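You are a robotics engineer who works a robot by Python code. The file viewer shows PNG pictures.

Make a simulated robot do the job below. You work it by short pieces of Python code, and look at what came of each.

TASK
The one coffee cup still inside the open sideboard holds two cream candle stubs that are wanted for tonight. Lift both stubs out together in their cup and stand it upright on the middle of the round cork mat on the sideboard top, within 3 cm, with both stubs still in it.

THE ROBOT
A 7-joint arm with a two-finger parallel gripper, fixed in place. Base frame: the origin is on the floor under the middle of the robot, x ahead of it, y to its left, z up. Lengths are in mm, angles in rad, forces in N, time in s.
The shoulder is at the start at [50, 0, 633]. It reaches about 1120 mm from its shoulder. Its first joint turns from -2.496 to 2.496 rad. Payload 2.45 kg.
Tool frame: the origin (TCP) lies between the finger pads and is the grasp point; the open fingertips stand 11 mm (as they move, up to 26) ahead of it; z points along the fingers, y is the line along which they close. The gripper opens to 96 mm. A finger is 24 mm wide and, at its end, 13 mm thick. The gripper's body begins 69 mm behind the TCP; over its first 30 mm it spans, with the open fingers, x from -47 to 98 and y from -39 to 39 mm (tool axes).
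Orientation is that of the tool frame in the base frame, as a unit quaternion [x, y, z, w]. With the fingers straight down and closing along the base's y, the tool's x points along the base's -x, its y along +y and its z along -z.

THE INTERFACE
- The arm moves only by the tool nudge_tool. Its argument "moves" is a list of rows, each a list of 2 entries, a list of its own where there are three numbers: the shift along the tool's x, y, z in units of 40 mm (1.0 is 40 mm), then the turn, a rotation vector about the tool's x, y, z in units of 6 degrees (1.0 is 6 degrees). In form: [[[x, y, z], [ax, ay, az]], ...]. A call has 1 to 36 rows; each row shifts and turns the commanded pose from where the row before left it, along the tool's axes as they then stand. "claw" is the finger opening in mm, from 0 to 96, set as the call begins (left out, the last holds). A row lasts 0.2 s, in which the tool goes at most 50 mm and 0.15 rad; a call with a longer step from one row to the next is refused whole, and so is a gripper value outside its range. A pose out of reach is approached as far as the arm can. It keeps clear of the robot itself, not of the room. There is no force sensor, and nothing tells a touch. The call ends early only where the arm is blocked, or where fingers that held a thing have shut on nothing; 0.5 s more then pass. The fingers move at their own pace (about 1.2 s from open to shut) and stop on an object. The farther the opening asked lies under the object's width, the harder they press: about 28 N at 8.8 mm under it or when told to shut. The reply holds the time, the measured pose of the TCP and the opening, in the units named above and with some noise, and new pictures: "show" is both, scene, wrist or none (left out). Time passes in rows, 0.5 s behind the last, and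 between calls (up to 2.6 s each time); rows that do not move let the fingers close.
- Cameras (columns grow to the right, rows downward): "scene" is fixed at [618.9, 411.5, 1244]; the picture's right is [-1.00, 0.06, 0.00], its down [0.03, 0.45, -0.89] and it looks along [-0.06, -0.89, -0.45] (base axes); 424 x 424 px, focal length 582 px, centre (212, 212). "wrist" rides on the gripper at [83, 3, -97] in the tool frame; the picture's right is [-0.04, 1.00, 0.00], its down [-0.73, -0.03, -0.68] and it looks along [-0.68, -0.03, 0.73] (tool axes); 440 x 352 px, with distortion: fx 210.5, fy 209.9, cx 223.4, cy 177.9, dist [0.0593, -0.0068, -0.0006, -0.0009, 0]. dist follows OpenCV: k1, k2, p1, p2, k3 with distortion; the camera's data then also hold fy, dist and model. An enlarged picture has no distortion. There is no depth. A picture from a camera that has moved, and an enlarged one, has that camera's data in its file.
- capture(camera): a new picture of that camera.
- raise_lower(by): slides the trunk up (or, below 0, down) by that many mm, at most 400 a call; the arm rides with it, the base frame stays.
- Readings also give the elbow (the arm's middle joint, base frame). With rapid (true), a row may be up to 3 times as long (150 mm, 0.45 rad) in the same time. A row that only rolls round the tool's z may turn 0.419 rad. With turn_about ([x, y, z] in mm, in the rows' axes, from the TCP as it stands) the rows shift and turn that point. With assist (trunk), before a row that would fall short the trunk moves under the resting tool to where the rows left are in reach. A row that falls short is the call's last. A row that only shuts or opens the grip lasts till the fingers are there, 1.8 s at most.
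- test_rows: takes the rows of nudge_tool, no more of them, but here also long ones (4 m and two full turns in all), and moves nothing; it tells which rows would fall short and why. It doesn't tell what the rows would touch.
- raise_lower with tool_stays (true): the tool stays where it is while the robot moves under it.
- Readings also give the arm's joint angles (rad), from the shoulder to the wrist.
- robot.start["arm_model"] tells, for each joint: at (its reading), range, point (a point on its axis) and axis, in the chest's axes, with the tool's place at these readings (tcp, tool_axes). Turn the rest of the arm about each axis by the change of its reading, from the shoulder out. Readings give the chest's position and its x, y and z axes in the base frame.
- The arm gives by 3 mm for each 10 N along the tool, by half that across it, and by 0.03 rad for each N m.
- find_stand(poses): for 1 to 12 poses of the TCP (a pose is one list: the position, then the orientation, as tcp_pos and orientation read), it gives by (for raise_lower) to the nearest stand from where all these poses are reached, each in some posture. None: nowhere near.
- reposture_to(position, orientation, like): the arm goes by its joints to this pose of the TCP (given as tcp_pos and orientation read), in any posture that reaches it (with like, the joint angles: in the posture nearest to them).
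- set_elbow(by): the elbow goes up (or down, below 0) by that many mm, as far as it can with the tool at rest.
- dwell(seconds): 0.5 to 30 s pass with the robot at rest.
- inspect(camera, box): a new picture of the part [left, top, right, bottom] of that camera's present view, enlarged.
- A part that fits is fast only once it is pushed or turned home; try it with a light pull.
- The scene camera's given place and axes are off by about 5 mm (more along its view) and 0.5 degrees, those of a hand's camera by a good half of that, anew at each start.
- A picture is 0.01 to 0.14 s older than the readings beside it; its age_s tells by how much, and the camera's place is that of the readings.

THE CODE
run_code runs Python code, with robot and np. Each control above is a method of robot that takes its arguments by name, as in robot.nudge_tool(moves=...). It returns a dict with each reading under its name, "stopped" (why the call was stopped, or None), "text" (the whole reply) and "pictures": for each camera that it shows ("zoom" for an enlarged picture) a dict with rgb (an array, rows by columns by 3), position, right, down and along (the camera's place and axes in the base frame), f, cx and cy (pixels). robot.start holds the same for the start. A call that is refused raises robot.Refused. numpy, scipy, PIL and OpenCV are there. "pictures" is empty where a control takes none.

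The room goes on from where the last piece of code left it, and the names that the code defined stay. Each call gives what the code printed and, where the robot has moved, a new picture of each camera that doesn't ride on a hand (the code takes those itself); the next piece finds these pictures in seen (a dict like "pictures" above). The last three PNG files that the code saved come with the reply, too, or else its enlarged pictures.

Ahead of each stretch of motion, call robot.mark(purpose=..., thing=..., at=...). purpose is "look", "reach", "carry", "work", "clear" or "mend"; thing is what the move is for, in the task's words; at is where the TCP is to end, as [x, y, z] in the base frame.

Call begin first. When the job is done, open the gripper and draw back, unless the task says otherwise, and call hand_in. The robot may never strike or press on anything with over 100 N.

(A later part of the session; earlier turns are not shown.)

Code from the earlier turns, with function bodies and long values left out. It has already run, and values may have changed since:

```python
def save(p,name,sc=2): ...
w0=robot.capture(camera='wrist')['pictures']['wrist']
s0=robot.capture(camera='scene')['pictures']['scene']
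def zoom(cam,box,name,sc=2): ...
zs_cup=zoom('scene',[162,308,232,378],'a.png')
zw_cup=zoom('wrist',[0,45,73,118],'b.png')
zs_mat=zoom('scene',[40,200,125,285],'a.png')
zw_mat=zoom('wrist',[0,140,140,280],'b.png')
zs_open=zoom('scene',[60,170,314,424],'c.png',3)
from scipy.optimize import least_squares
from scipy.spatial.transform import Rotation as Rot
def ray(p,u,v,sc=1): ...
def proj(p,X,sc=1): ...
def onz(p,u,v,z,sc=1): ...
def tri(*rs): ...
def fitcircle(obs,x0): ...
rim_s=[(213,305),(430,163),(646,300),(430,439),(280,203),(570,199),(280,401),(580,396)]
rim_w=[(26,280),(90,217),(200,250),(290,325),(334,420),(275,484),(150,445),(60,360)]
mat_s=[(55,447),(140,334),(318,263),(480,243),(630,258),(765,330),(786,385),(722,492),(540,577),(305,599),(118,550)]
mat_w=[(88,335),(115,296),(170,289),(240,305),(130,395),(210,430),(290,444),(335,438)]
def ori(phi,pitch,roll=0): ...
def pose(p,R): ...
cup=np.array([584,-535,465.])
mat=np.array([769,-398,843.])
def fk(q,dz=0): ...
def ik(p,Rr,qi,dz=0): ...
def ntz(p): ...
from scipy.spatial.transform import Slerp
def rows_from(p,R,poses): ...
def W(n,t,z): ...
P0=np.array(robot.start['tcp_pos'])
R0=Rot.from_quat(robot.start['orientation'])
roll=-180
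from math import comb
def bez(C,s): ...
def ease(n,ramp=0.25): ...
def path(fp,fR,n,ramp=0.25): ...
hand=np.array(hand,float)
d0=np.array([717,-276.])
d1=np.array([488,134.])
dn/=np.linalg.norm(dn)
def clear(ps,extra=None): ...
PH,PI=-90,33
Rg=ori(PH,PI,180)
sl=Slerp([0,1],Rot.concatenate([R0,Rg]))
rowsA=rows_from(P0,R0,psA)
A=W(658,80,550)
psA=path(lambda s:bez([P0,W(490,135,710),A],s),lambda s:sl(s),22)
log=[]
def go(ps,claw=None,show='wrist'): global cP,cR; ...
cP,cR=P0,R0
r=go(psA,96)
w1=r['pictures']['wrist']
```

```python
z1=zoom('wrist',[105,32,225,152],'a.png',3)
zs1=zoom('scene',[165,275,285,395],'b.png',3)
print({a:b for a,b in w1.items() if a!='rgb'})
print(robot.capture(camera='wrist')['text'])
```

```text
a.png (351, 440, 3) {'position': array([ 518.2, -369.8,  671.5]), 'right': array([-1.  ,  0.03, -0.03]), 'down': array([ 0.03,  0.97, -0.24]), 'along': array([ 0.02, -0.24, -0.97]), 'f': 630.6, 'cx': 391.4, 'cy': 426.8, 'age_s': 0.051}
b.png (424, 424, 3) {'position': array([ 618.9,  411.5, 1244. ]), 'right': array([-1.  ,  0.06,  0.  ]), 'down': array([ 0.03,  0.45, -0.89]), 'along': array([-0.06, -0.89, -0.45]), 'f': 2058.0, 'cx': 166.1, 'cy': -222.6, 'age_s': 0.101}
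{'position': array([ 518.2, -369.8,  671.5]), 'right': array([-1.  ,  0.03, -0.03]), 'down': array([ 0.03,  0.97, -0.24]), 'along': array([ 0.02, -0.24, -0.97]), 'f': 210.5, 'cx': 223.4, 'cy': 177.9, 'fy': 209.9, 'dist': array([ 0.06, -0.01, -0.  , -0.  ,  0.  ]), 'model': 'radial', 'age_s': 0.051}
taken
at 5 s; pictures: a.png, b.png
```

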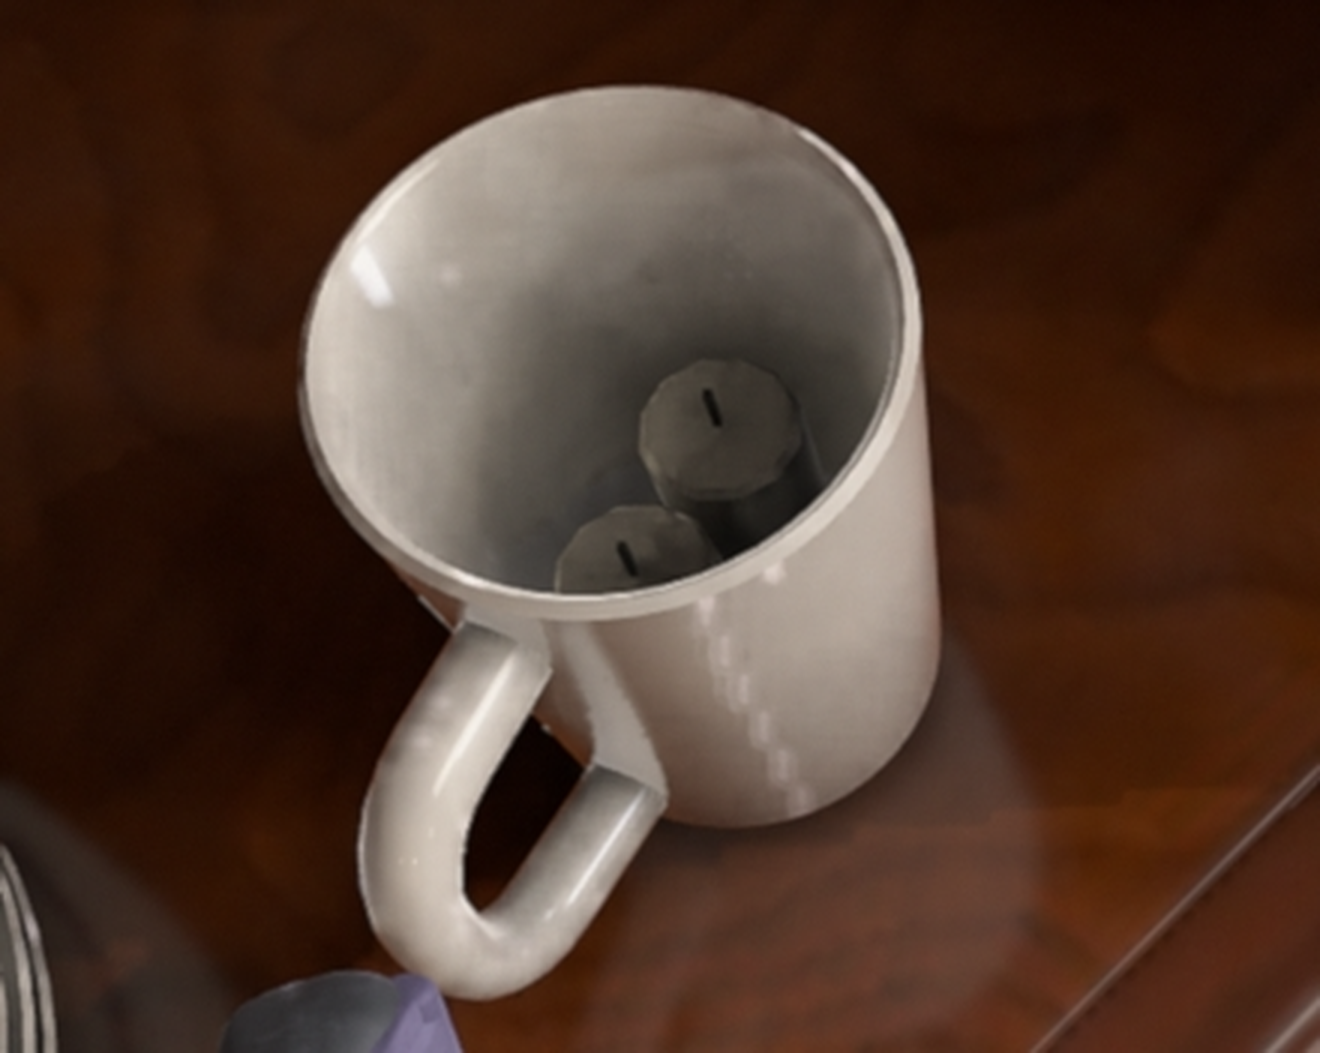

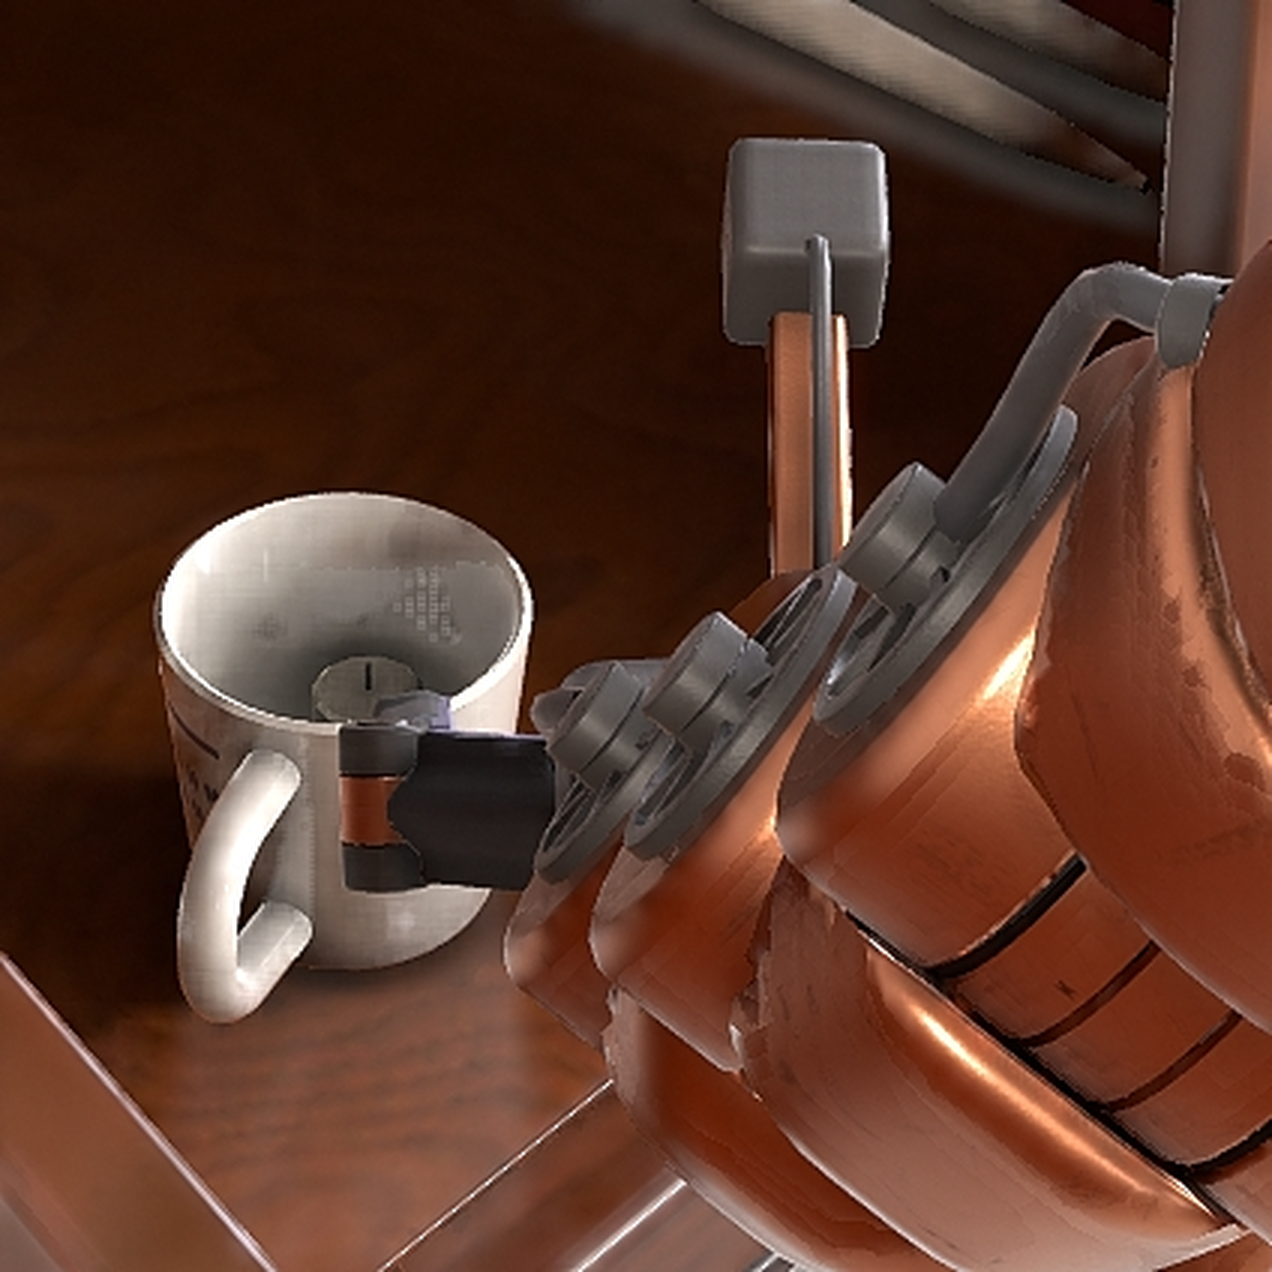

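```python
rim_1=[(298,375),(325,260),(420,153),(540,97),(650,85),(790,120),(885,205),(922,320),(885,455),(780,560),(680,606),(580,620),(450,596),(345,510)]
base_1=[(925,712),(870,780),(810,814),(740,827),(690,824)]
base_s=[(430,709),(500,699),(560,669),(592,630),(385,704)]
base_w=[(300,183),(345,205),(395,245),(428,292)]
def adj(p,e,local):
    B=np.stack([p['right'],p['down'],p['along']],1)
    q=dict(p)
    B2=B@Rot.from_rotvec(e[3:]).as_matrix()
    q['position']=np.array(p['position'])+B@e[:3]; q['right'],q['down'],q['along']=B2.T
    return q
# observations: (picture, camera key, view index, scale, sigma in shown px)
circ={'rim':[(zs_cup,'s',0,2,rim_s),(zw_cup,'w',0,2,rim_w),(z1,'w',1,3,rim_1)],
      'base':[(zs_cup,'s',0,2,base_s),(zw_cup,'w',0,2,base_w),(z1,'w',1,3,base_1)],
      'mat':[(zs_mat,'s',0,2,mat_s),(zw_mat,'w',0,2,mat_w)]}
pts={'w1t':[(zs_cup,'s',0,2,457,359),(zw_cup,'w',0,2,186,311),(z1,'w',1,3,707,393)],
     'w1b':[(zs_cup,'s',0,2,457,389),(zw_cup,'w',0,2,203,304),(z1,'w',1,3,718,426)],
     'w2t':[(zw_cup,'w',0,2,283,346),(z1,'w',1,3,622,545)],
     'door':[(zs_open,'s',0,3,1093,853),(w1,'w',1,3,922,222)],
     'leg':[(s0,'s',0,3,1063,1125),(w1,'w',1,3,1029,217)]}
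def bundle(nv):
    names=list(pts)
    X0=[tri(*[ray(p,u,v,sc) for p,c,i,sc,u,v in pts[k]])[0] for k in names]
    x0=np.r_[np.zeros(12+6*nv),[584,-535,490,36,410,33,769,-398,788,56],np.ravel(X0)]
    o=12+6*nv
    def cam(x,p,c,i): return adj(p,x[:6],1) if c=='s' else adj(p,x[6:12]+x[12+6*i:18+6*i],1)
    def f(x):
        r=list(x[:6]/[4,4,7,.007,.007,.007])+list(x[6:12]/[2.5,2.5,3.5,.005,.005,.005])+list(x[12:o]/np.tile([.7,.7,.7,.002,.002,.002],nv))
        g=x[o:o+10]; C={'rim':(g[0],g[1],g[2],g[3]),'base':(g[0],g[1],g[4],g[5]),'mat':g[6:10]}
        for k,ob in circ.items():
            for p,c,i,sc,uv in ob:
                q=cam(x,p,c,i)
                for u,v in uv:
                    a=onz(q,u,v,C[k][2],sc); r.append((np.hypot(a[0]-C[k][0],a[1]-C[k][1])-C[k][3])/0.7)
        for j,k in enumerate(names):
            X=x[o+10+3*j:o+13+3*j]
            for p,c,i,sc,u,v in pts[k]:
                r+=list((proj(cam(x,p,c,i),X,sc)[0]-[u,v])/(3 if k[0]=='w' else 5))
        return np.array(r)
    s=least_squares(f,x0,x_scale='jac'); sd=np.sqrt(np.diag(np.linalg.inv(s.jac.T@s.jac)))
    print('chi2',2*s.cost,len(s.fun)-len(x0))
    print('scene',s.x[:3],np.degrees(s.x[3:6]),'wrist',s.x[6:9],np.degrees(s.x[9:12]))
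    print('cup x y zr r zb rb / mat',s.x[o:o+10],'\nsd',sd[o:o+10])
    for j,k in enumerate(names): print(k,s.x[o+10+3*j:o+13+3*j])
    return s.x[o:o+10],(lambda p,c,i=None: cam(s.x,p,c,i) if (c=='s' or i is not None) else adj(p,s.x[6:12],1))
g,cam=bundle(2)
S=cam(zs_cup,'s');Wa=cam(zw_cup,'w',0);Wb=cam(z1,'w',1)
for nm,a,b,c in (('top root',(350,480),(350,392),(505,655)),('low root',(362,655),(418,335),(628,790)),('outer',(274,680),(510,408),(425,905))):
    X,e=tri(ray(S,*a,2),ray(Wa,*b,2),ray(Wb,*c,3)); print(nm,X,e,np.hypot(*(X[:2]-g[:2])),np.degrees(np.arctan2(X[1]-g[1],X[0]-g[0])))
Wc=cam(w1,'w',1)
print('plates',[onz(Wc,u,v,g[4]+35,3) for u,v in((20,238),(190,310),(238,440),(190,620))])
```

```text
chi2 28.06287476028063 62
scene [1.91 4.75 6.88] [-0.23  0.19 -0.07] wrist [ 1.64  1.02 -0.84] [0.   0.29 0.07]
cup x y zr r zb rb / mat [ 581.61 -525.81  490.07   35.71  427.17   28.4   760.75 -373.98  794.59   54.72] 
sd [1.85 2.34 3.24 0.24 3.43 0.78 2.6  3.14 2.94 0.45]
w1t [ 576.46 -536.31  468.43]
w1b [ 576.62 -536.12  462.33]
w2t [ 585.88 -513.65  469.99]
door [ 407.92 -564.56  429.33]
leg [  94.21 -906.13    1.74]
top root [ 595.91 -493.52  479.71] [0.2, 0.8, 0.6] 35.31019357860958 66.11696675356247
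low root [ 594.25 -498.12  438.74] [0.2, 0.4, 0.3] 30.43422462405975 65.45820097246416
outer [ 610.16 -469.81  459.21] [0.9, 1.9, 2.2] 62.8530467823243 62.988436802918066
plates [array([ 760.12, -542.42,  462.17]), array([ 695.2 , -511.36,  462.17]), array([ 671.98, -459.55,  462.17]), array([ 678.81, -396.46,  462.17])]
at 5 s; pictures: none, as the robot has not moved
```

```python
r1=log[0]; Rm=Rot.from_quat(r1['orientation']); Pm=np.array(r1['tcp_pos'])
def ontool(p,u,v,x,sc,Rm,Pm):
    o,d=ray(p,u,v,sc); o=Rm.inv().apply(o-Pm); d=Rm.inv().apply(d); return o+d*(x-o[0])/d[0]
for nm,uv,x in (('L tip up',(420,436),12),('L tip low',(455,520),-12),('L heel up',(330,592),12),('L heel low',(387,678),-12),('R tip up',(912,415),12),('R tip low',(886,503),-12),('R heel up',(1003,573),12),('R heel low',(957,658),-12),('L prox a',(300,628),10),('L prox b',(405,765),10),('R prox a',(1035,605),10),('R prox b',(935,745),10)):
    print(nm,ontool(Wc,*uv,x,3,Rm,Pm))
So=cam(zs_open,'s')
print('top edge',ntz(onz(So,80,703,788,3)),ntz(onz(So,900,245,788,3)),'lower moulding',ntz(onz(So,72,768,765,3)),ntz(onz(So,700,415,765,3)))
Wm=cam(zw_mat,'w',0); print(ntz(onz(Wm,0,55,788,2)),ntz(onz(Wm,0,10,765,2)))
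print('door',onz(So,260,672,760,3),onz(So,785,1272,760,3),onz(cam(w0,'w',0),607,133,760,2))
Sm=cam(zs_mat,'s')
def thick(u,v1,v2):
    a=onz(Sm,u,v1,g[8],2); o,d=ray(Sm,u,v2,2); k=np.linalg.norm((a-o)[:2])/np.linalg.norm(d[:2]); return a[2]-(o+d*k)[2]
print('mat thickness',thick(305,597,637))
Rg=ori(-95,33,180); Gp=np.array([g[0],g[1],468.])
slB=Slerp([0,1],Rot.concatenate([cR,Rg]))
psB=path(lambda s:bez([cP,Gp-Rg.apply([0,0,125]),Gp-Rg.apply([0,0,95]),Gp-Rg.apply([0,0,50]),Gp],s),lambda s:slB(min(1,s*1.6)),16,0.35)
ha=np.radians(64); hd=np.array([np.cos(ha),np.sin(ha),0])
hp=[np.array([g[0],g[1],0])+hd*(42+21*np.cos(a))+[0,0,459+21*np.sin(a)] for a in np.linspace(-1.57,1.57,12)]+[np.array([g[0],g[1],480])+hd*36]
rp=[[g[0]+g[3]*np.cos(a),g[1]+g[3]*np.sin(a),z] for a in np.linspace(0,6.28,60) for z in (490,480,470)]
fing=np.array([[x,s*y,z] for x in(-12,0,12) for s in(-1,1) for y in(48,55,62) for z in np.linspace(-35,11,10)])
from scipy.spatial.distance import cdist
for p,R in psB:
    F=R.apply(fing)+p; print(p,round(cdist(F,hp).min()-6,1),round(cdist(F,rp).min(),1))
print(clear(psB),robot.test_rows(moves=rows_from(cP,cR,psB))['text'])
print('handle in tool',Rg.inv().apply(np.array(hp)-Gp))
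```

```text
L tip up [ 12.   -47.85   8.63]
L tip low [-12.   -47.88  10.47]
L heel up [ 12.   -49.58 -32.85]
L heel low [-12.   -49.54 -31.78]
R tip up [12.   49.74 10.  ]
R tip low [-12.    49.8   11.48]
R heel up [ 12.    50.58 -33.21]
R heel low [-12.    51.08 -31.02]
L prox a [ 10.   -52.67 -37.95]
L prox b [ 10.   -30.84 -59.9 ]
R prox a [ 10.    53.85 -37.78]
R prox b [ 10.    33.08 -59.15]
top edge [675.7  382.22 788.  ] [676.64  47.77 788.  ] lower moulding [681.61 383.21 765.  ] [678.78 144.34 765.  ]
[673.31 166.06 788.  ] [681.13 152.92 765.  ]
door [ 708.93 -257.04  760.  ] [580.71 -36.29 760.  ] [486.85 136.32 760.  ]
mat thickness 6.666690561494647
[ 523.84 -409.08  549.59] 83.2 89.6
[ 529.63 -410.27  548.34] 80.3 87.8
[ 538.65 -412.48  546.15] 75.8 84.6
[ 549.92 -416.11  542.85] 70.5 80.3
[ 561.93 -421.75  538.16] 62.9 74.9
[ 572.52 -429.9   531.94] 53.8 67.7
[ 579.81 -440.32  524.48] 43.9 58.4
[ 583.66 -452.07  516.42] 34.0 47.5
[ 585.12 -464.3   508.25] 26.4 36.4
[ 585.23 -476.65  500.1 ] 23.3 26.4
[ 584.63 -489.    492.01] 23.8 17.7
[ 583.76 -500.78  484.32] 24.0 13.3
[ 582.9  -511.06  477.61] 23.9 12.4
[ 582.2  -519.03  472.42] 24.1 12.4
[ 581.76 -524.08  469.13] 25.4 12.4
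[ 581.61 -525.81  468.  ] 26.1 12.4
[48.12 34.46] every row is in reach
handle in tool [[-46.52 -15.06 -16.56]
 [-48.81 -17.18 -21.65]
 [-49.49 -19.12 -27.26]
 [-48.5  -20.74 -32.93]
 [-45.93 -21.9  -38.19]
 [-41.98 -22.5  -42.63]
 [-36.97 -22.5  -45.88]
 [-31.3  -21.9  -47.69]
 [-25.45 -20.74 -47.9 ]
 [-19.87 -19.12 -46.5 ]
 [-15.02 -17.18 -43.6 ]
 [-11.3  -15.06 -39.43]
 [ -8.24 -12.9  -34.72]]
at 5 s; pictures: scene
```

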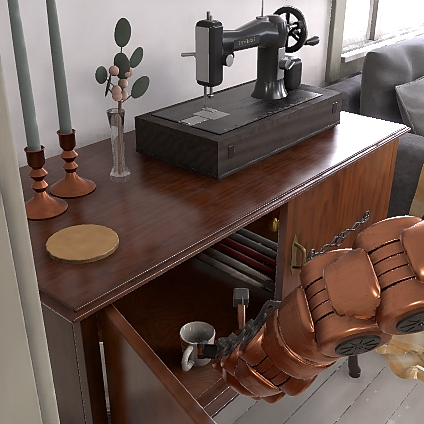

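```python
d0=np.array([709,-257.]);d1=np.array([485,136.]);dn=np.array([-(d1-d0)[1],(d1-d0)[0]]);dn/=np.linalg.norm(dn)
Rg=ori(-92,33,180); Gp=np.array([g[0]+0.7,g[1],468.])
slB=Slerp([0,1],Rot.concatenate([cR,Rg])); p_=cP.copy()
psB=path(lambda s:bez([p_,Gp-Rg.apply([0,0,105]),Gp-Rg.apply([0,0,85]),Gp-Rg.apply([0,0,50]),Gp],s),lambda s:slB(min(1,s*1.4)),14,0.35)
print([(round(cdist(R.apply(fing)+p,hp).min()-6),round(cdist(R.apply(fing)+p,rp).min())) for p,R in psB],clear(psB))
robot.mark(purpose='reach',thing='coffee cup with the two candle stubs',at=[float(a) for a in Gp])
r=go(psB)
w2=robot.capture(camera='wrist')['pictures']['wrist']; save(w2,'w2.png',3)
```

```text
[(82, 89), (77, 85), (70, 78), (61, 71), (50, 63), (39, 54), (30, 44), (23, 33), (21, 22), (22, 14), (22, 12), (22, 12), (23, 12), (24, 12)] [49.45 49.13]
t: 8.1
tcp_pos: [582.7, -524.7, 467.8]
orientation: [-0.612, 0.632, -0.33, -0.341]
opening: 96.0
joint angles: [0.946, 0.476, -0.354, 0.229, -1.196, 0.323, -0.932]
elbow: [452.3, -238.9, 775.0]
joints allow a turn about the tool's z of: [4.189, -2.094]
trunk travel left (down, up): [-293.0, 347.0]
chest position: [1.0, -0.9, 719.0]
chest axes: [[1.0, 0.0, 0.0], [0.0, 1.0, 0.0001], [0.0, -0.0001, 1.0]]
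stopped None
err [ 0.39  1.11 -0.2 ] [0.32 0.   0.15]
at 8 s; pictures: scene, w2.png
```

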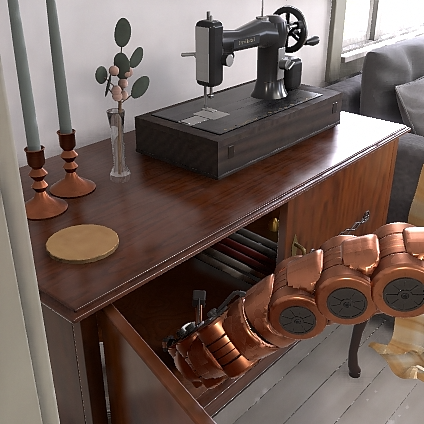

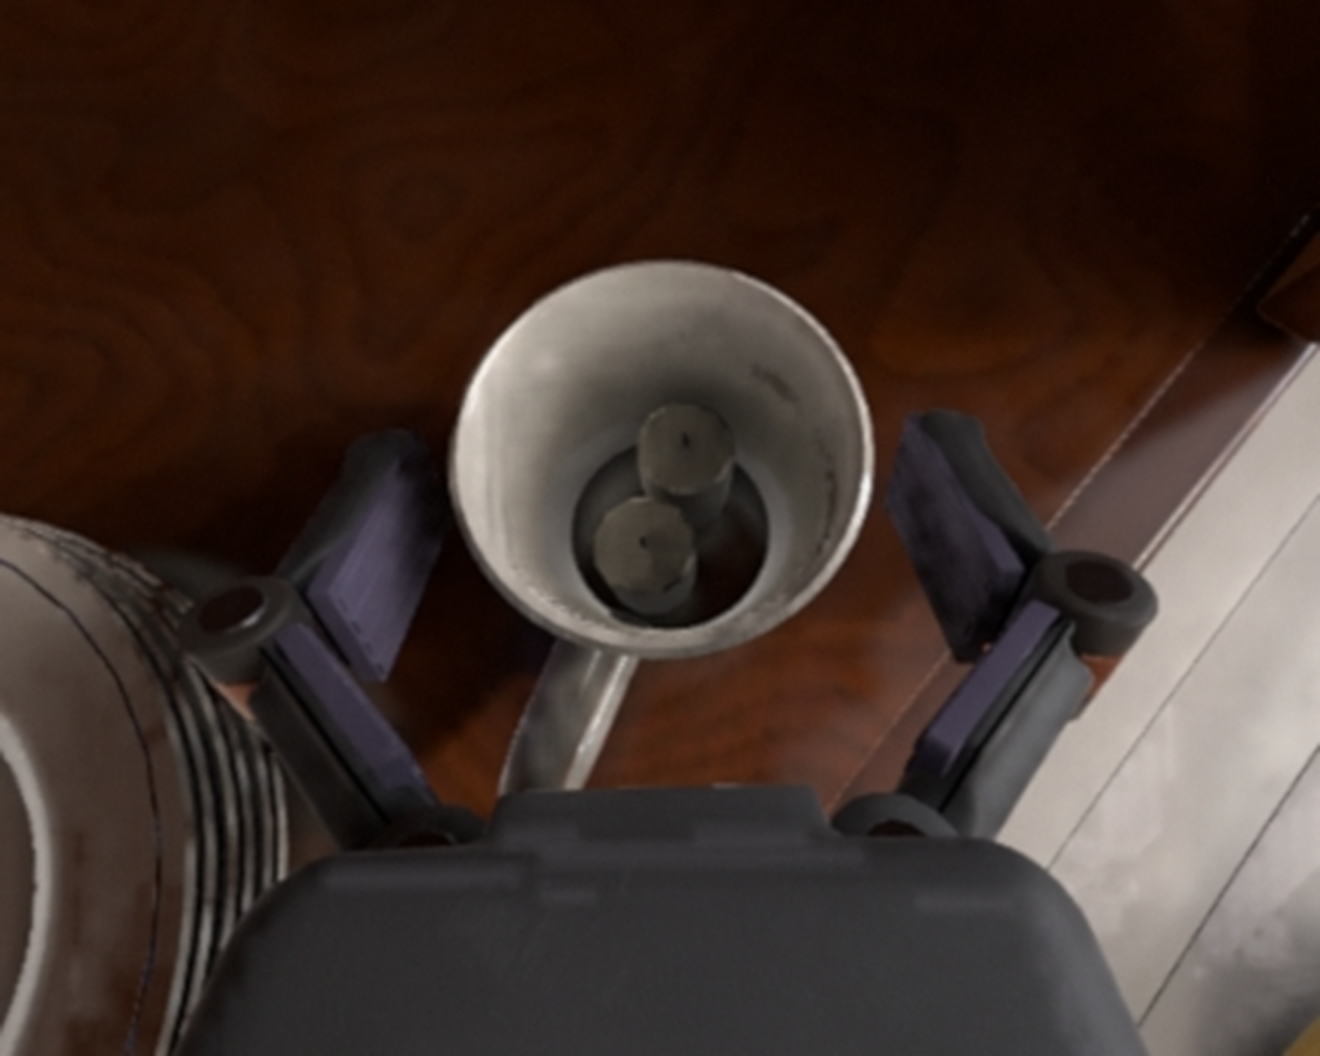

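```python
z2=zoom('wrist',[140,75,300,235],'a.png',3)
rim_2=[(450,470),(480,372),(560,293),(670,259),(770,285),(848,370),(875,470),(850,560),(770,632),(660,660),(560,637),(480,565)]
circ['rim'].append((w2,'w',2,3,rim_2))
pts['w1t'].append((w2,'w',2,3,686,436)); pts['w2t'].append((w2,'w',2,3,644,540))
g,cam=bundle(3)
```

```text
a.png (351, 440, 3) {'position': array([ 579. , -488.7,  589.2]), 'right': array([-1.  ,  0.05, -0.03]), 'down': array([ 0.06,  0.97, -0.24]), 'along': array([ 0.02, -0.24, -0.97]), 'f': 464.9, 'cx': 227.0, 'cy': 224.6, 'age_s': 0.041}
chi2 39.72654229328025 78
scene [1.64 3.86 5.73] [-0.26  0.23 -0.05] wrist [ 1.03  1.63 -1.02] [0.01 0.3  0.22]
cup x y zr r zb rb / mat [ 581.01 -526.68  489.27   35.77  426.25   28.5   760.84 -375.45  794.16   54.82] 
sd [1.74 1.87 2.83 0.19 3.08 0.69 2.4  2.93 2.79 0.41]
w1t [ 576.02 -537.72  467.04]
w1b [ 576.05 -537.06  461.39]
w2t [ 586.08 -516.09  467.01]
door [ 407.19 -563.88  429.73]
leg [  94.27 -901.58    5.62]
at 8 s; pictures: a.png
```

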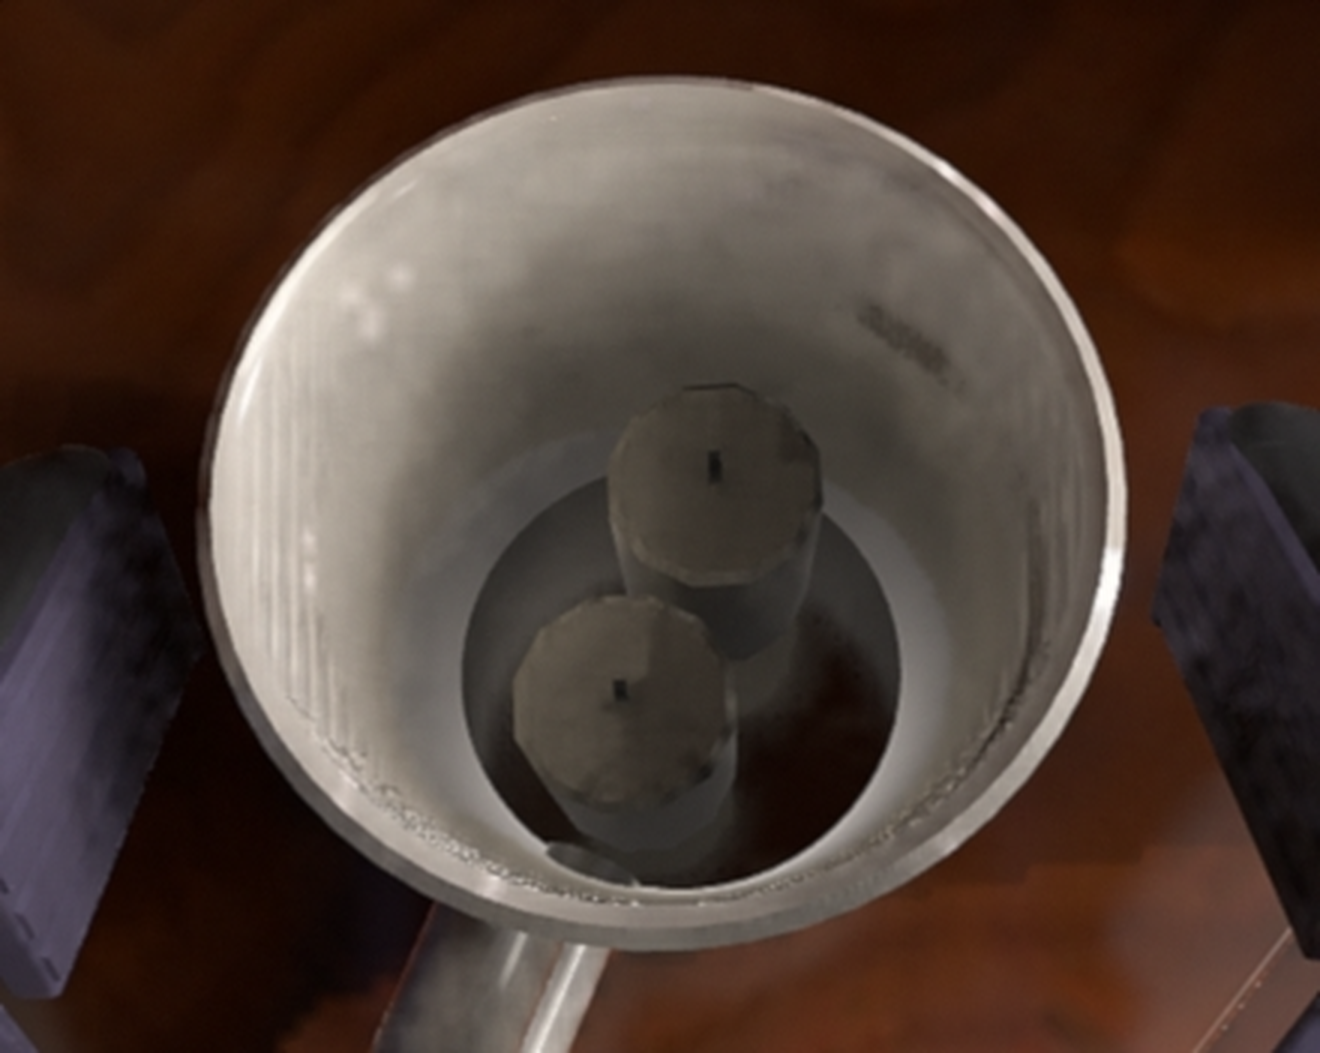

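```python
robot.mark(purpose='reach',thing='coffee cup with the two candle stubs',at=[float(a) for a in Gp])
r=go([(cP,cR)],claw=59)
w3=robot.capture(camera='wrist')['pictures']['wrist']; save(w3,'w3.png',3)
```

```text
t: 9.1
tcp_pos: [582.6, -524.8, 467.5]
orientation: [-0.612, 0.632, -0.33, -0.341]
opening: 67.9
joint angles: [0.946, 0.476, -0.354, 0.229, -1.196, 0.323, -0.932]
elbow: [453.9, -235.2, 776.4]
joints allow a turn about the tool's z of: [4.189, -2.094]
trunk travel left (down, up): [-293.0, 347.0]
chest position: [1.0, -0.9, 719.0]
chest axes: [[1.0, 0.0, 0.0], [0.0, 1.0, 0.0001], [0.0, -0.0001, 1.0]]
stopped None
err [ 0.29  1.01 -0.5 ] [0.32 0.   0.15]
at 9 s; pictures: scene, w3.png
```

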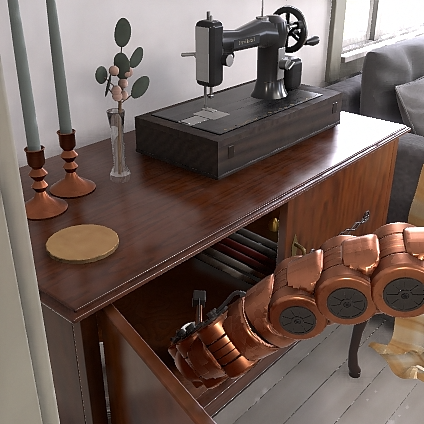

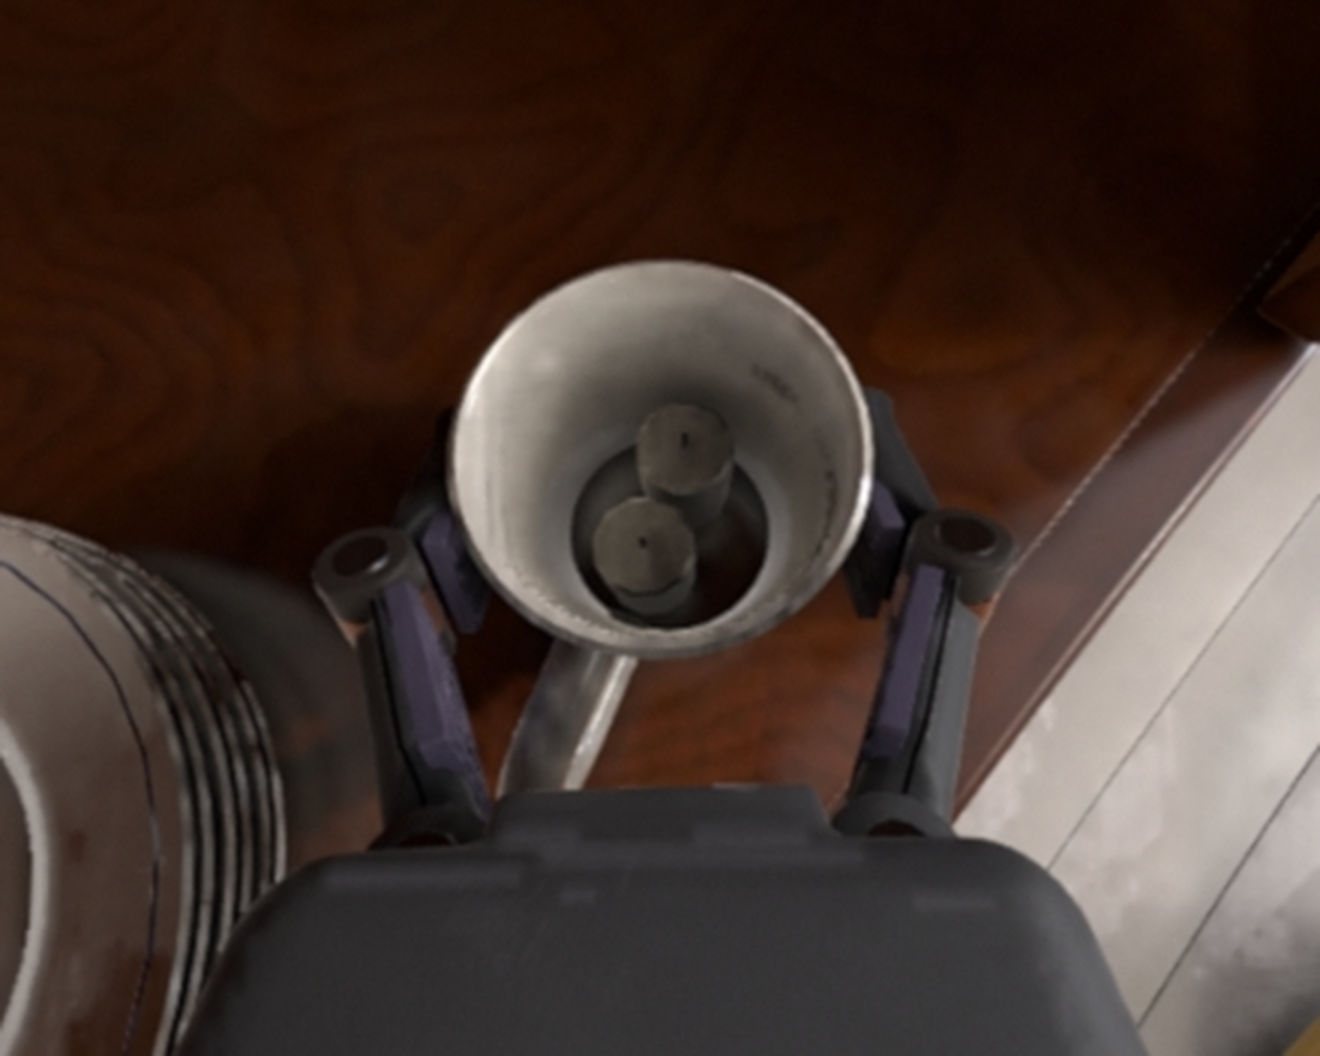

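```python
from scipy.interpolate import make_interp_spline,BSpline
rg=log[-1]; Pgrip=np.array(rg['tcp_pos']); Rgrip=Rot.from_quat(rg['orientation'])
base_t=Rgrip.inv().apply(np.array([g[0],g[1],g[4]])-Pgrip)
PH2=-52; Rp=ori(PH2,33,180); Place=np.array(g[6:9])-Rp.apply(base_t); print('place',Place,ntz(Place),ntz(cP))
cupp=Rgrip.inv().apply(np.array([[g[0]+rr*np.cos(a),g[1]+rr*np.sin(a),z] for a in np.linspace(0,6.28,16) for rr,z in((36,490),(29,426))]+[list(h) for h in hp])-Pgrip)
p_=cP.copy(); L1=p_+W(-22,0,38)
psL=path(lambda s:bez([p_,p_+[0,0,25],L1],s),lambda s:Rg,5,0.4)
Hov=Place+[0,0,28]
C=np.array([L1,W(670,45,555),W(575,65,620),W(575,115,790),W(600,170,895),W(720,232,895),Hov+W(-15,-6,22),Hov])
k=3; kn=np.r_[[0]*k,np.linspace(0,1,len(C)-k+1),[1]*k]; sp=BSpline(kn,C,k)
def sm(x): x=np.clip(x,0,1); return x*x*(3-2*x)
psC=path(lambda s:sp(s),lambda s:ori(-92+(PH2+92)*sm((s-0.1)/0.8),33,180),34,0.18)
print(clear(psC,cupp),max(np.linalg.norm(r[0])*40 for r in rows_from(L1,Rg,psC)))
for p,R in psC[::3]: print(ntz(p),clear([(p,R)],cupp))
t=robot.test_rows(moves=rows_from(cP,cR,[psL[-1]]+psC+[(Place,Rp)]))['text']; print(t)
if t.startswith('every row'):
    robot.mark(purpose='carry',thing='coffee cup with the two candle stubs, to the cork mat',at=[float(a) for a in Place])
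    r=go(psL); save(r['pictures']['wrist'],'w4.png',3)
```

```text
place [ 760.7  -372.82  835.4 ] [801.52 274.28 835.4 ] [783.56  39.96 468.  ]
[33.97 61.79] 24.113158010921477
[758.84  40.11 507.46] [60.23 85.91]
[721.81  42.68 527.86] [65.2  93.22]
[662.82  49.64 564.77] [ 33.97 102.09]
[610.92  62.64 613.  ] [ 40.56 105.62]
[582.93  81.62 676.33] [ 70.24 111.02]
[577.16 103.5  744.88] [ 44.22 136.75]
[583.37 129.41 812.05] [ 52.27 148.04]
[607.36 163.78 869.99] [ 59.34 138.19]
[663.05 201.83 892.67] [ 66.24 125.16]
[726.68 236.07 891.86] [65.21 99.5 ]
[782.63 265.46 879.4 ] [52.75 77.91]
[801.52 274.28 863.4 ] [36.75 61.79]
every row is in reach
t: 10.6
tcp_pos: [566.5, -509.9, 506.1]
orientation: [-0.612, 0.632, -0.33, -0.341]
opening: 67.9
joint angles: [0.913, 0.422, -0.368, 0.278, -1.117, 0.297, -0.885]
elbow: [451.0, -209.9, 819.8]
joints allow a turn about the tool's z of: [4.014, -2.094]
trunk travel left (down, up): [-293.0, 347.0]
chest position: [1.1, -0.9, 719.0]
chest axes: [[1.0, 0.0, -0.0001], [0.0, 1.0, 0.0001], [0.0001, -0.0001, 1.0]]
stopped None
err [-0.26  0.35  0.1 ] [0.32 0.   0.15]
at 11 s; pictures: scene, w4.png
```

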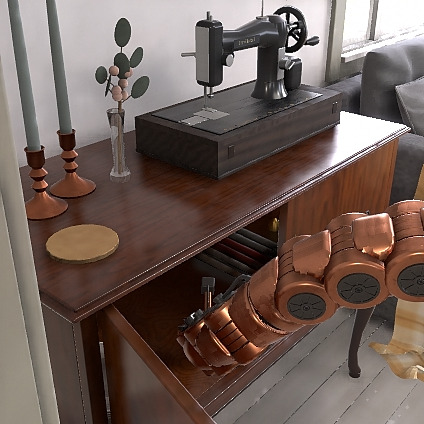

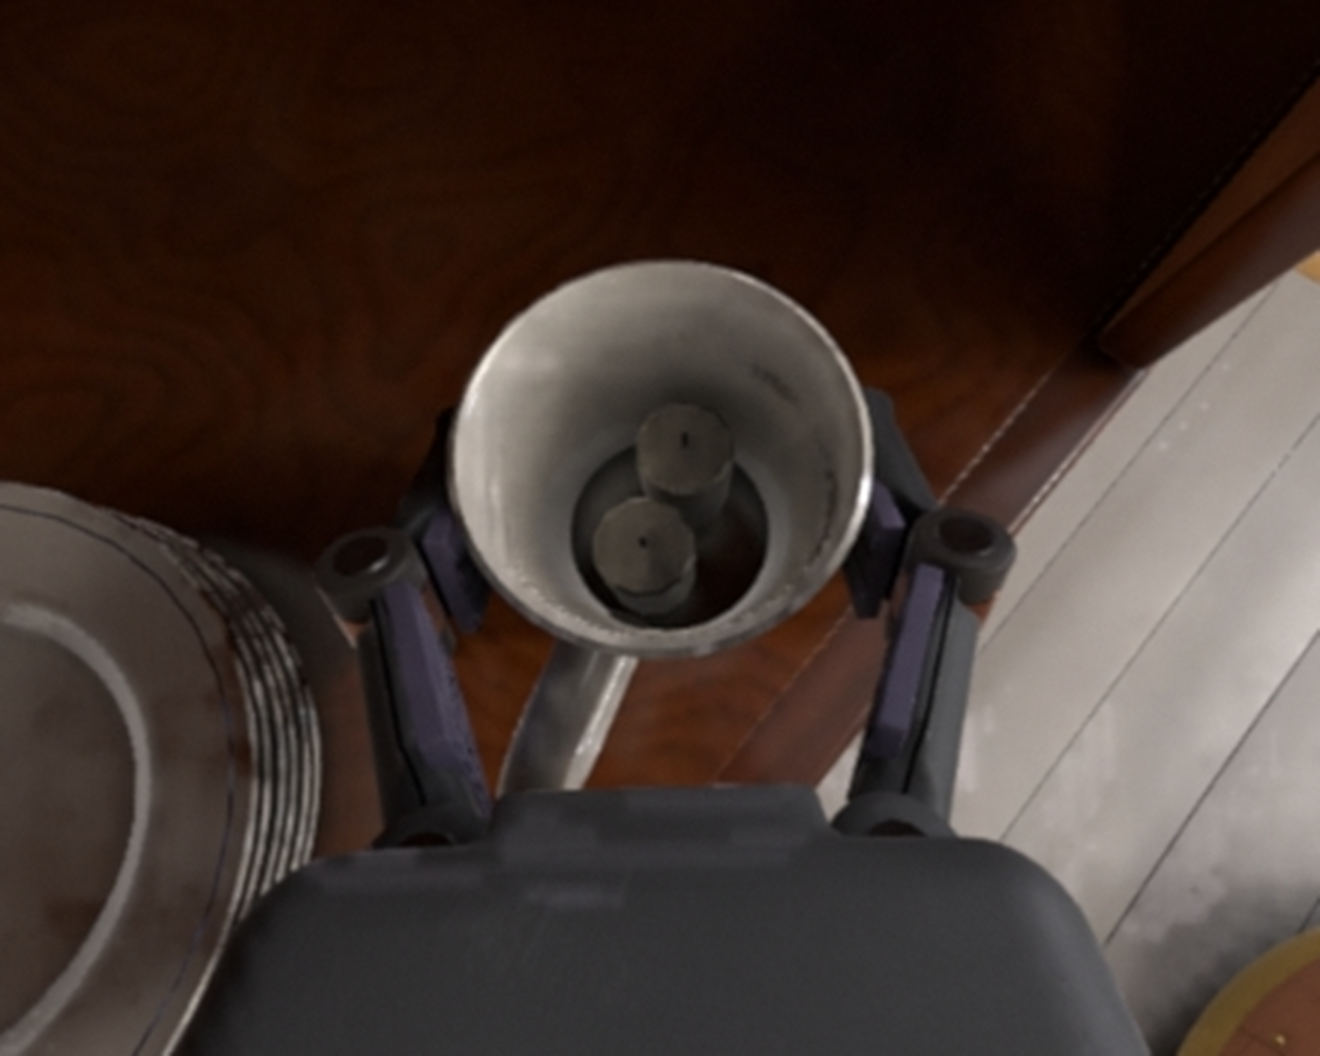

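```python
C=np.array([L1,W(665,45,535),W(568,65,600),W(568,115,790),W(595,170,895),W(720,232,895),Hov+W(-15,-6,22),Hov])
sp=BSpline(kn,C,k)
psC=path(lambda s:sp(s),lambda s:ori(-92+(PH2+92)*sm((s-0.1)/0.8),33,180),34,0.18)
print(clear(psC[:-3],cupp))
t=robot.test_rows(moves=rows_from(cP,cR,psC+[(Place,Rp)]))['text']; print(t)
if t.startswith('every row'):
    robot.mark(purpose='carry',thing='coffee cup with the two candle stubs, to the cork mat',at=[float(a) for a in Place])
    r=go(psC); w5=robot.capture(camera='wrist')['pictures']['wrist']; save(w5,'w5.png',3)
    zs5=zoom('scene',[30,160,140,270],'a.png',3)
```

```text
[50.41 78.19]
every row is in reach
t: 17.7
tcp_pos: [759.5, -372.1, 861.9]
orientation: [0.792, -0.384, 0.427, 0.209]
opening: 67.9
joint angles: [0.162, 0.255, 0.113, 0.248, -1.038, 0.23, -2.028]
elbow: [422.3, -128.9, 1055.3]
joints allow a turn about the tool's z of: [5.76, -0.873]
trunk travel left (down, up): [-293.0, 347.0]
chest position: [1.1, -0.8, 719.0]
chest axes: [[1.0, 0.0, -0.0001], [0.0, 1.0, 0.0], [0.0001, 0.0, 1.0]]
stopped None
err [-1.2   0.72 -1.5 ] [0.09 0.3  0.17]
a.png (424, 424, 3) {'position': array([ 618.9,  411.5, 1244. ]), 'right': array([-1.  ,  0.06,  0.  ]), 'down': array([ 0.03,  0.45, -0.89]), 'along': array([-0.06, -0.89, -0.45]), 'f': 2245.1, 'cx': 701.5, 'cy': 200.4, 'age_s': 0.048}
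at 18 s; pictures: scene, w5.png, a.png
```

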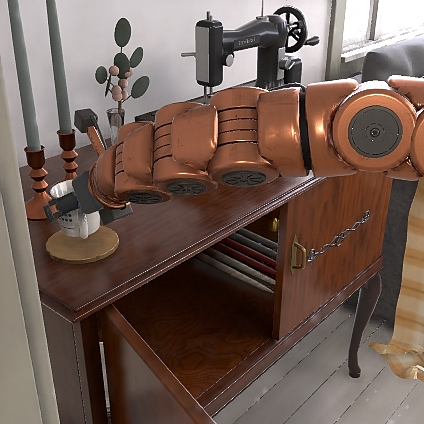

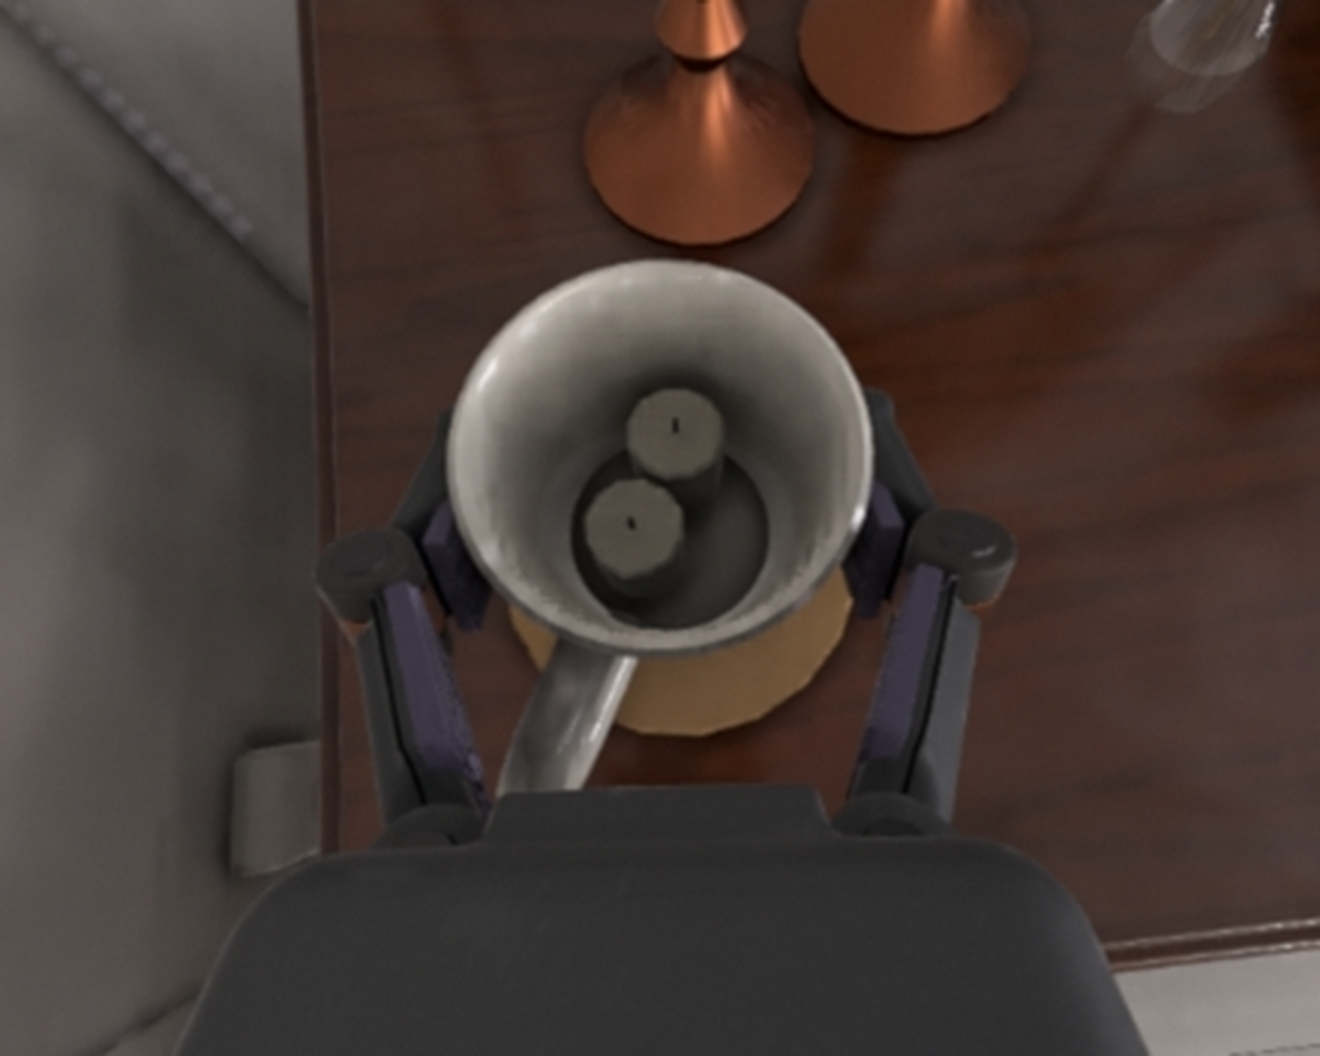

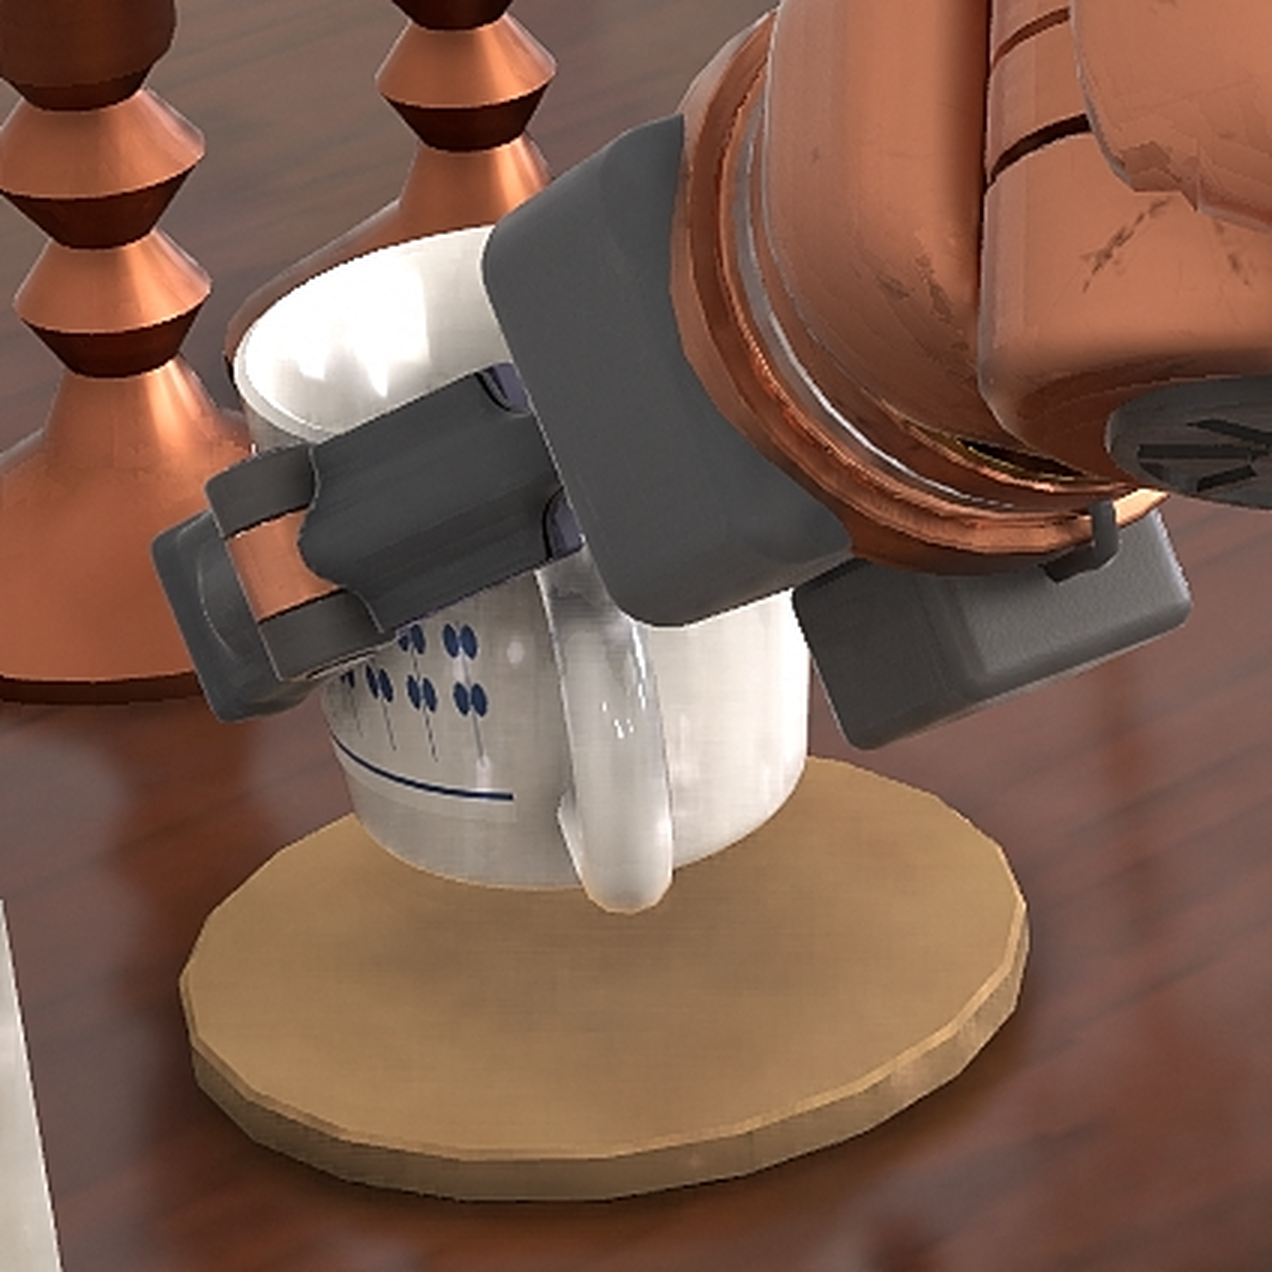

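```python
r5=log[-1]; P5=np.array(r5['tcp_pos']); R5=Rot.from_quat(r5['orientation'])
mat_5=[(513,618),(535,665),(640,732),(700,736),(760,719),(808,683),(840,637),(853,597)]
circ['mat'].append((w5,'w',3,3,mat_5))
g,cam=bundle(4)
base_t=Rgrip.inv().apply(np.array([g[0],g[1],g[4]])-Pgrip); B=P5+R5.apply(base_t); print('cup base by kinematics',B)
S5=cam(zs5,'s')
b5=[(362,826),(400,860),(450,880),(520,889),(565,887),(700,859),(755,828),(795,785)]
f=lambda x:[np.hypot(*(onz(S5,u,v,x[1],3)[:2]-[x[0],B[1]]))-x[2] for u,v in b5]
s=least_squares(f,[B[0],B[2],28.5]); print('base by scene x,z,r',s.x,s.fun)
f=lambda x:[np.hypot(*(onz(S5,u,v,x[1],3)[:2]-[x[0],B[1]]))-g[5] for u,v in b5]
s=least_squares(f,[B[0],B[2]]); print('base by scene x,z',s.x,s.fun)
rm5=[(232,372),(262,315),(330,266),(400,241),(480,226),(262,415)]
f=lambda x:[np.hypot(*(onz(S5,u,v,x[1],3)[:2]-[x[0],B[1]]))-g[3] for u,v in rm5]
s=least_squares(f,[B[0],B[2]+63]); print('rim by scene x,z',s.x,s.fun)
```

```text
chi2 41.53822549186738 86
scene [1.22 3.84 6.3 ] [-0.27  0.23 -0.1 ] wrist [ 0.57  1.4  -1.04] [0.01 0.33 0.19]
cup x y zr r zb rb / mat [ 581.32 -526.88  489.23   35.77  426.27   28.54  761.3  -376.04  793.69   54.79] 
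sd [1.41 1.61 2.63 0.19 2.87 0.69 1.28 1.5  2.28 0.31]
w1t [ 576.33 -537.93  466.99]
w1b [ 576.35 -537.27  461.34]
w2t [ 586.38 -516.28  466.97]
door [ 407.56 -563.99  429.97]
leg [  94.77 -901.32    6.56]
cup base by kinematics [ 759.79 -374.63  820.68]
base by scene x,z,r [762.38 818.14  28.1 ] [ 0.03 -0.19  0.14  0.19 -0.15  0.1  -0.24  0.13]
base by scene x,z [762.36 818.46] [-0.3  -0.31  0.15  0.29 -0.03  0.14 -0.33 -0.19]
rim by scene x,z [762.79 882.4 ] [ 0.13 -0.94  0.13  0.43  0.11  0.52]
at 18 s; pictures: none, as the robot has not moved
```

```python
p_=cP.copy(); D=p_+[0.5,-1.0,-26.5]
robot.mark(purpose='carry',thing='coffee cup with the two candle stubs, onto the middle of the cork mat',at=[float(a) for a in D])
r=go([(p_+(D-p_)*s,Rp) for s in (0.15,0.42,0.68,0.86,0.96,1.0)])
w6=robot.capture(camera='wrist')['pictures']['wrist']; save(w6,'w6.png',3)
zs6=zoom('scene',[40,190,125,275],'a.png',3)
```

```text
t: 19.2
tcp_pos: [759.8, -373.4, 838.7]
orientation: [0.79, -0.385, 0.429, 0.209]
opening: 67.9
joint angles: [0.199, 0.258, 0.093, 0.264, -1.084, 0.211, -1.932]
elbow: [426.4, -129.9, 1044.4]
joints allow a turn about the tool's z of: [4.887, -1.047]
trunk travel left (down, up): [-293.0, 347.0]
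chest position: [0.8, -0.7, 719.1]
chest axes: [[1.0, 0.0001, 0.0003], [-0.0001, 1.0, -0.0002], [-0.0003, 0.0002, 1.0]]
stopped None
err [-1.4   0.42  1.8 ] [ 0.   -0.01  0.04]
a.png (424, 424, 3) {'position': array([ 618.9,  411.5, 1244. ]), 'right': array([-1.  ,  0.06,  0.  ]), 'down': array([ 0.03,  0.45, -0.89]), 'along': array([-0.06, -0.89, -0.45]), 'f': 2905.5, 'cx': 858.0, 'cy': 109.7, 'age_s': 0.08}
at 19 s; pictures: scene, w6.png, a.png
```

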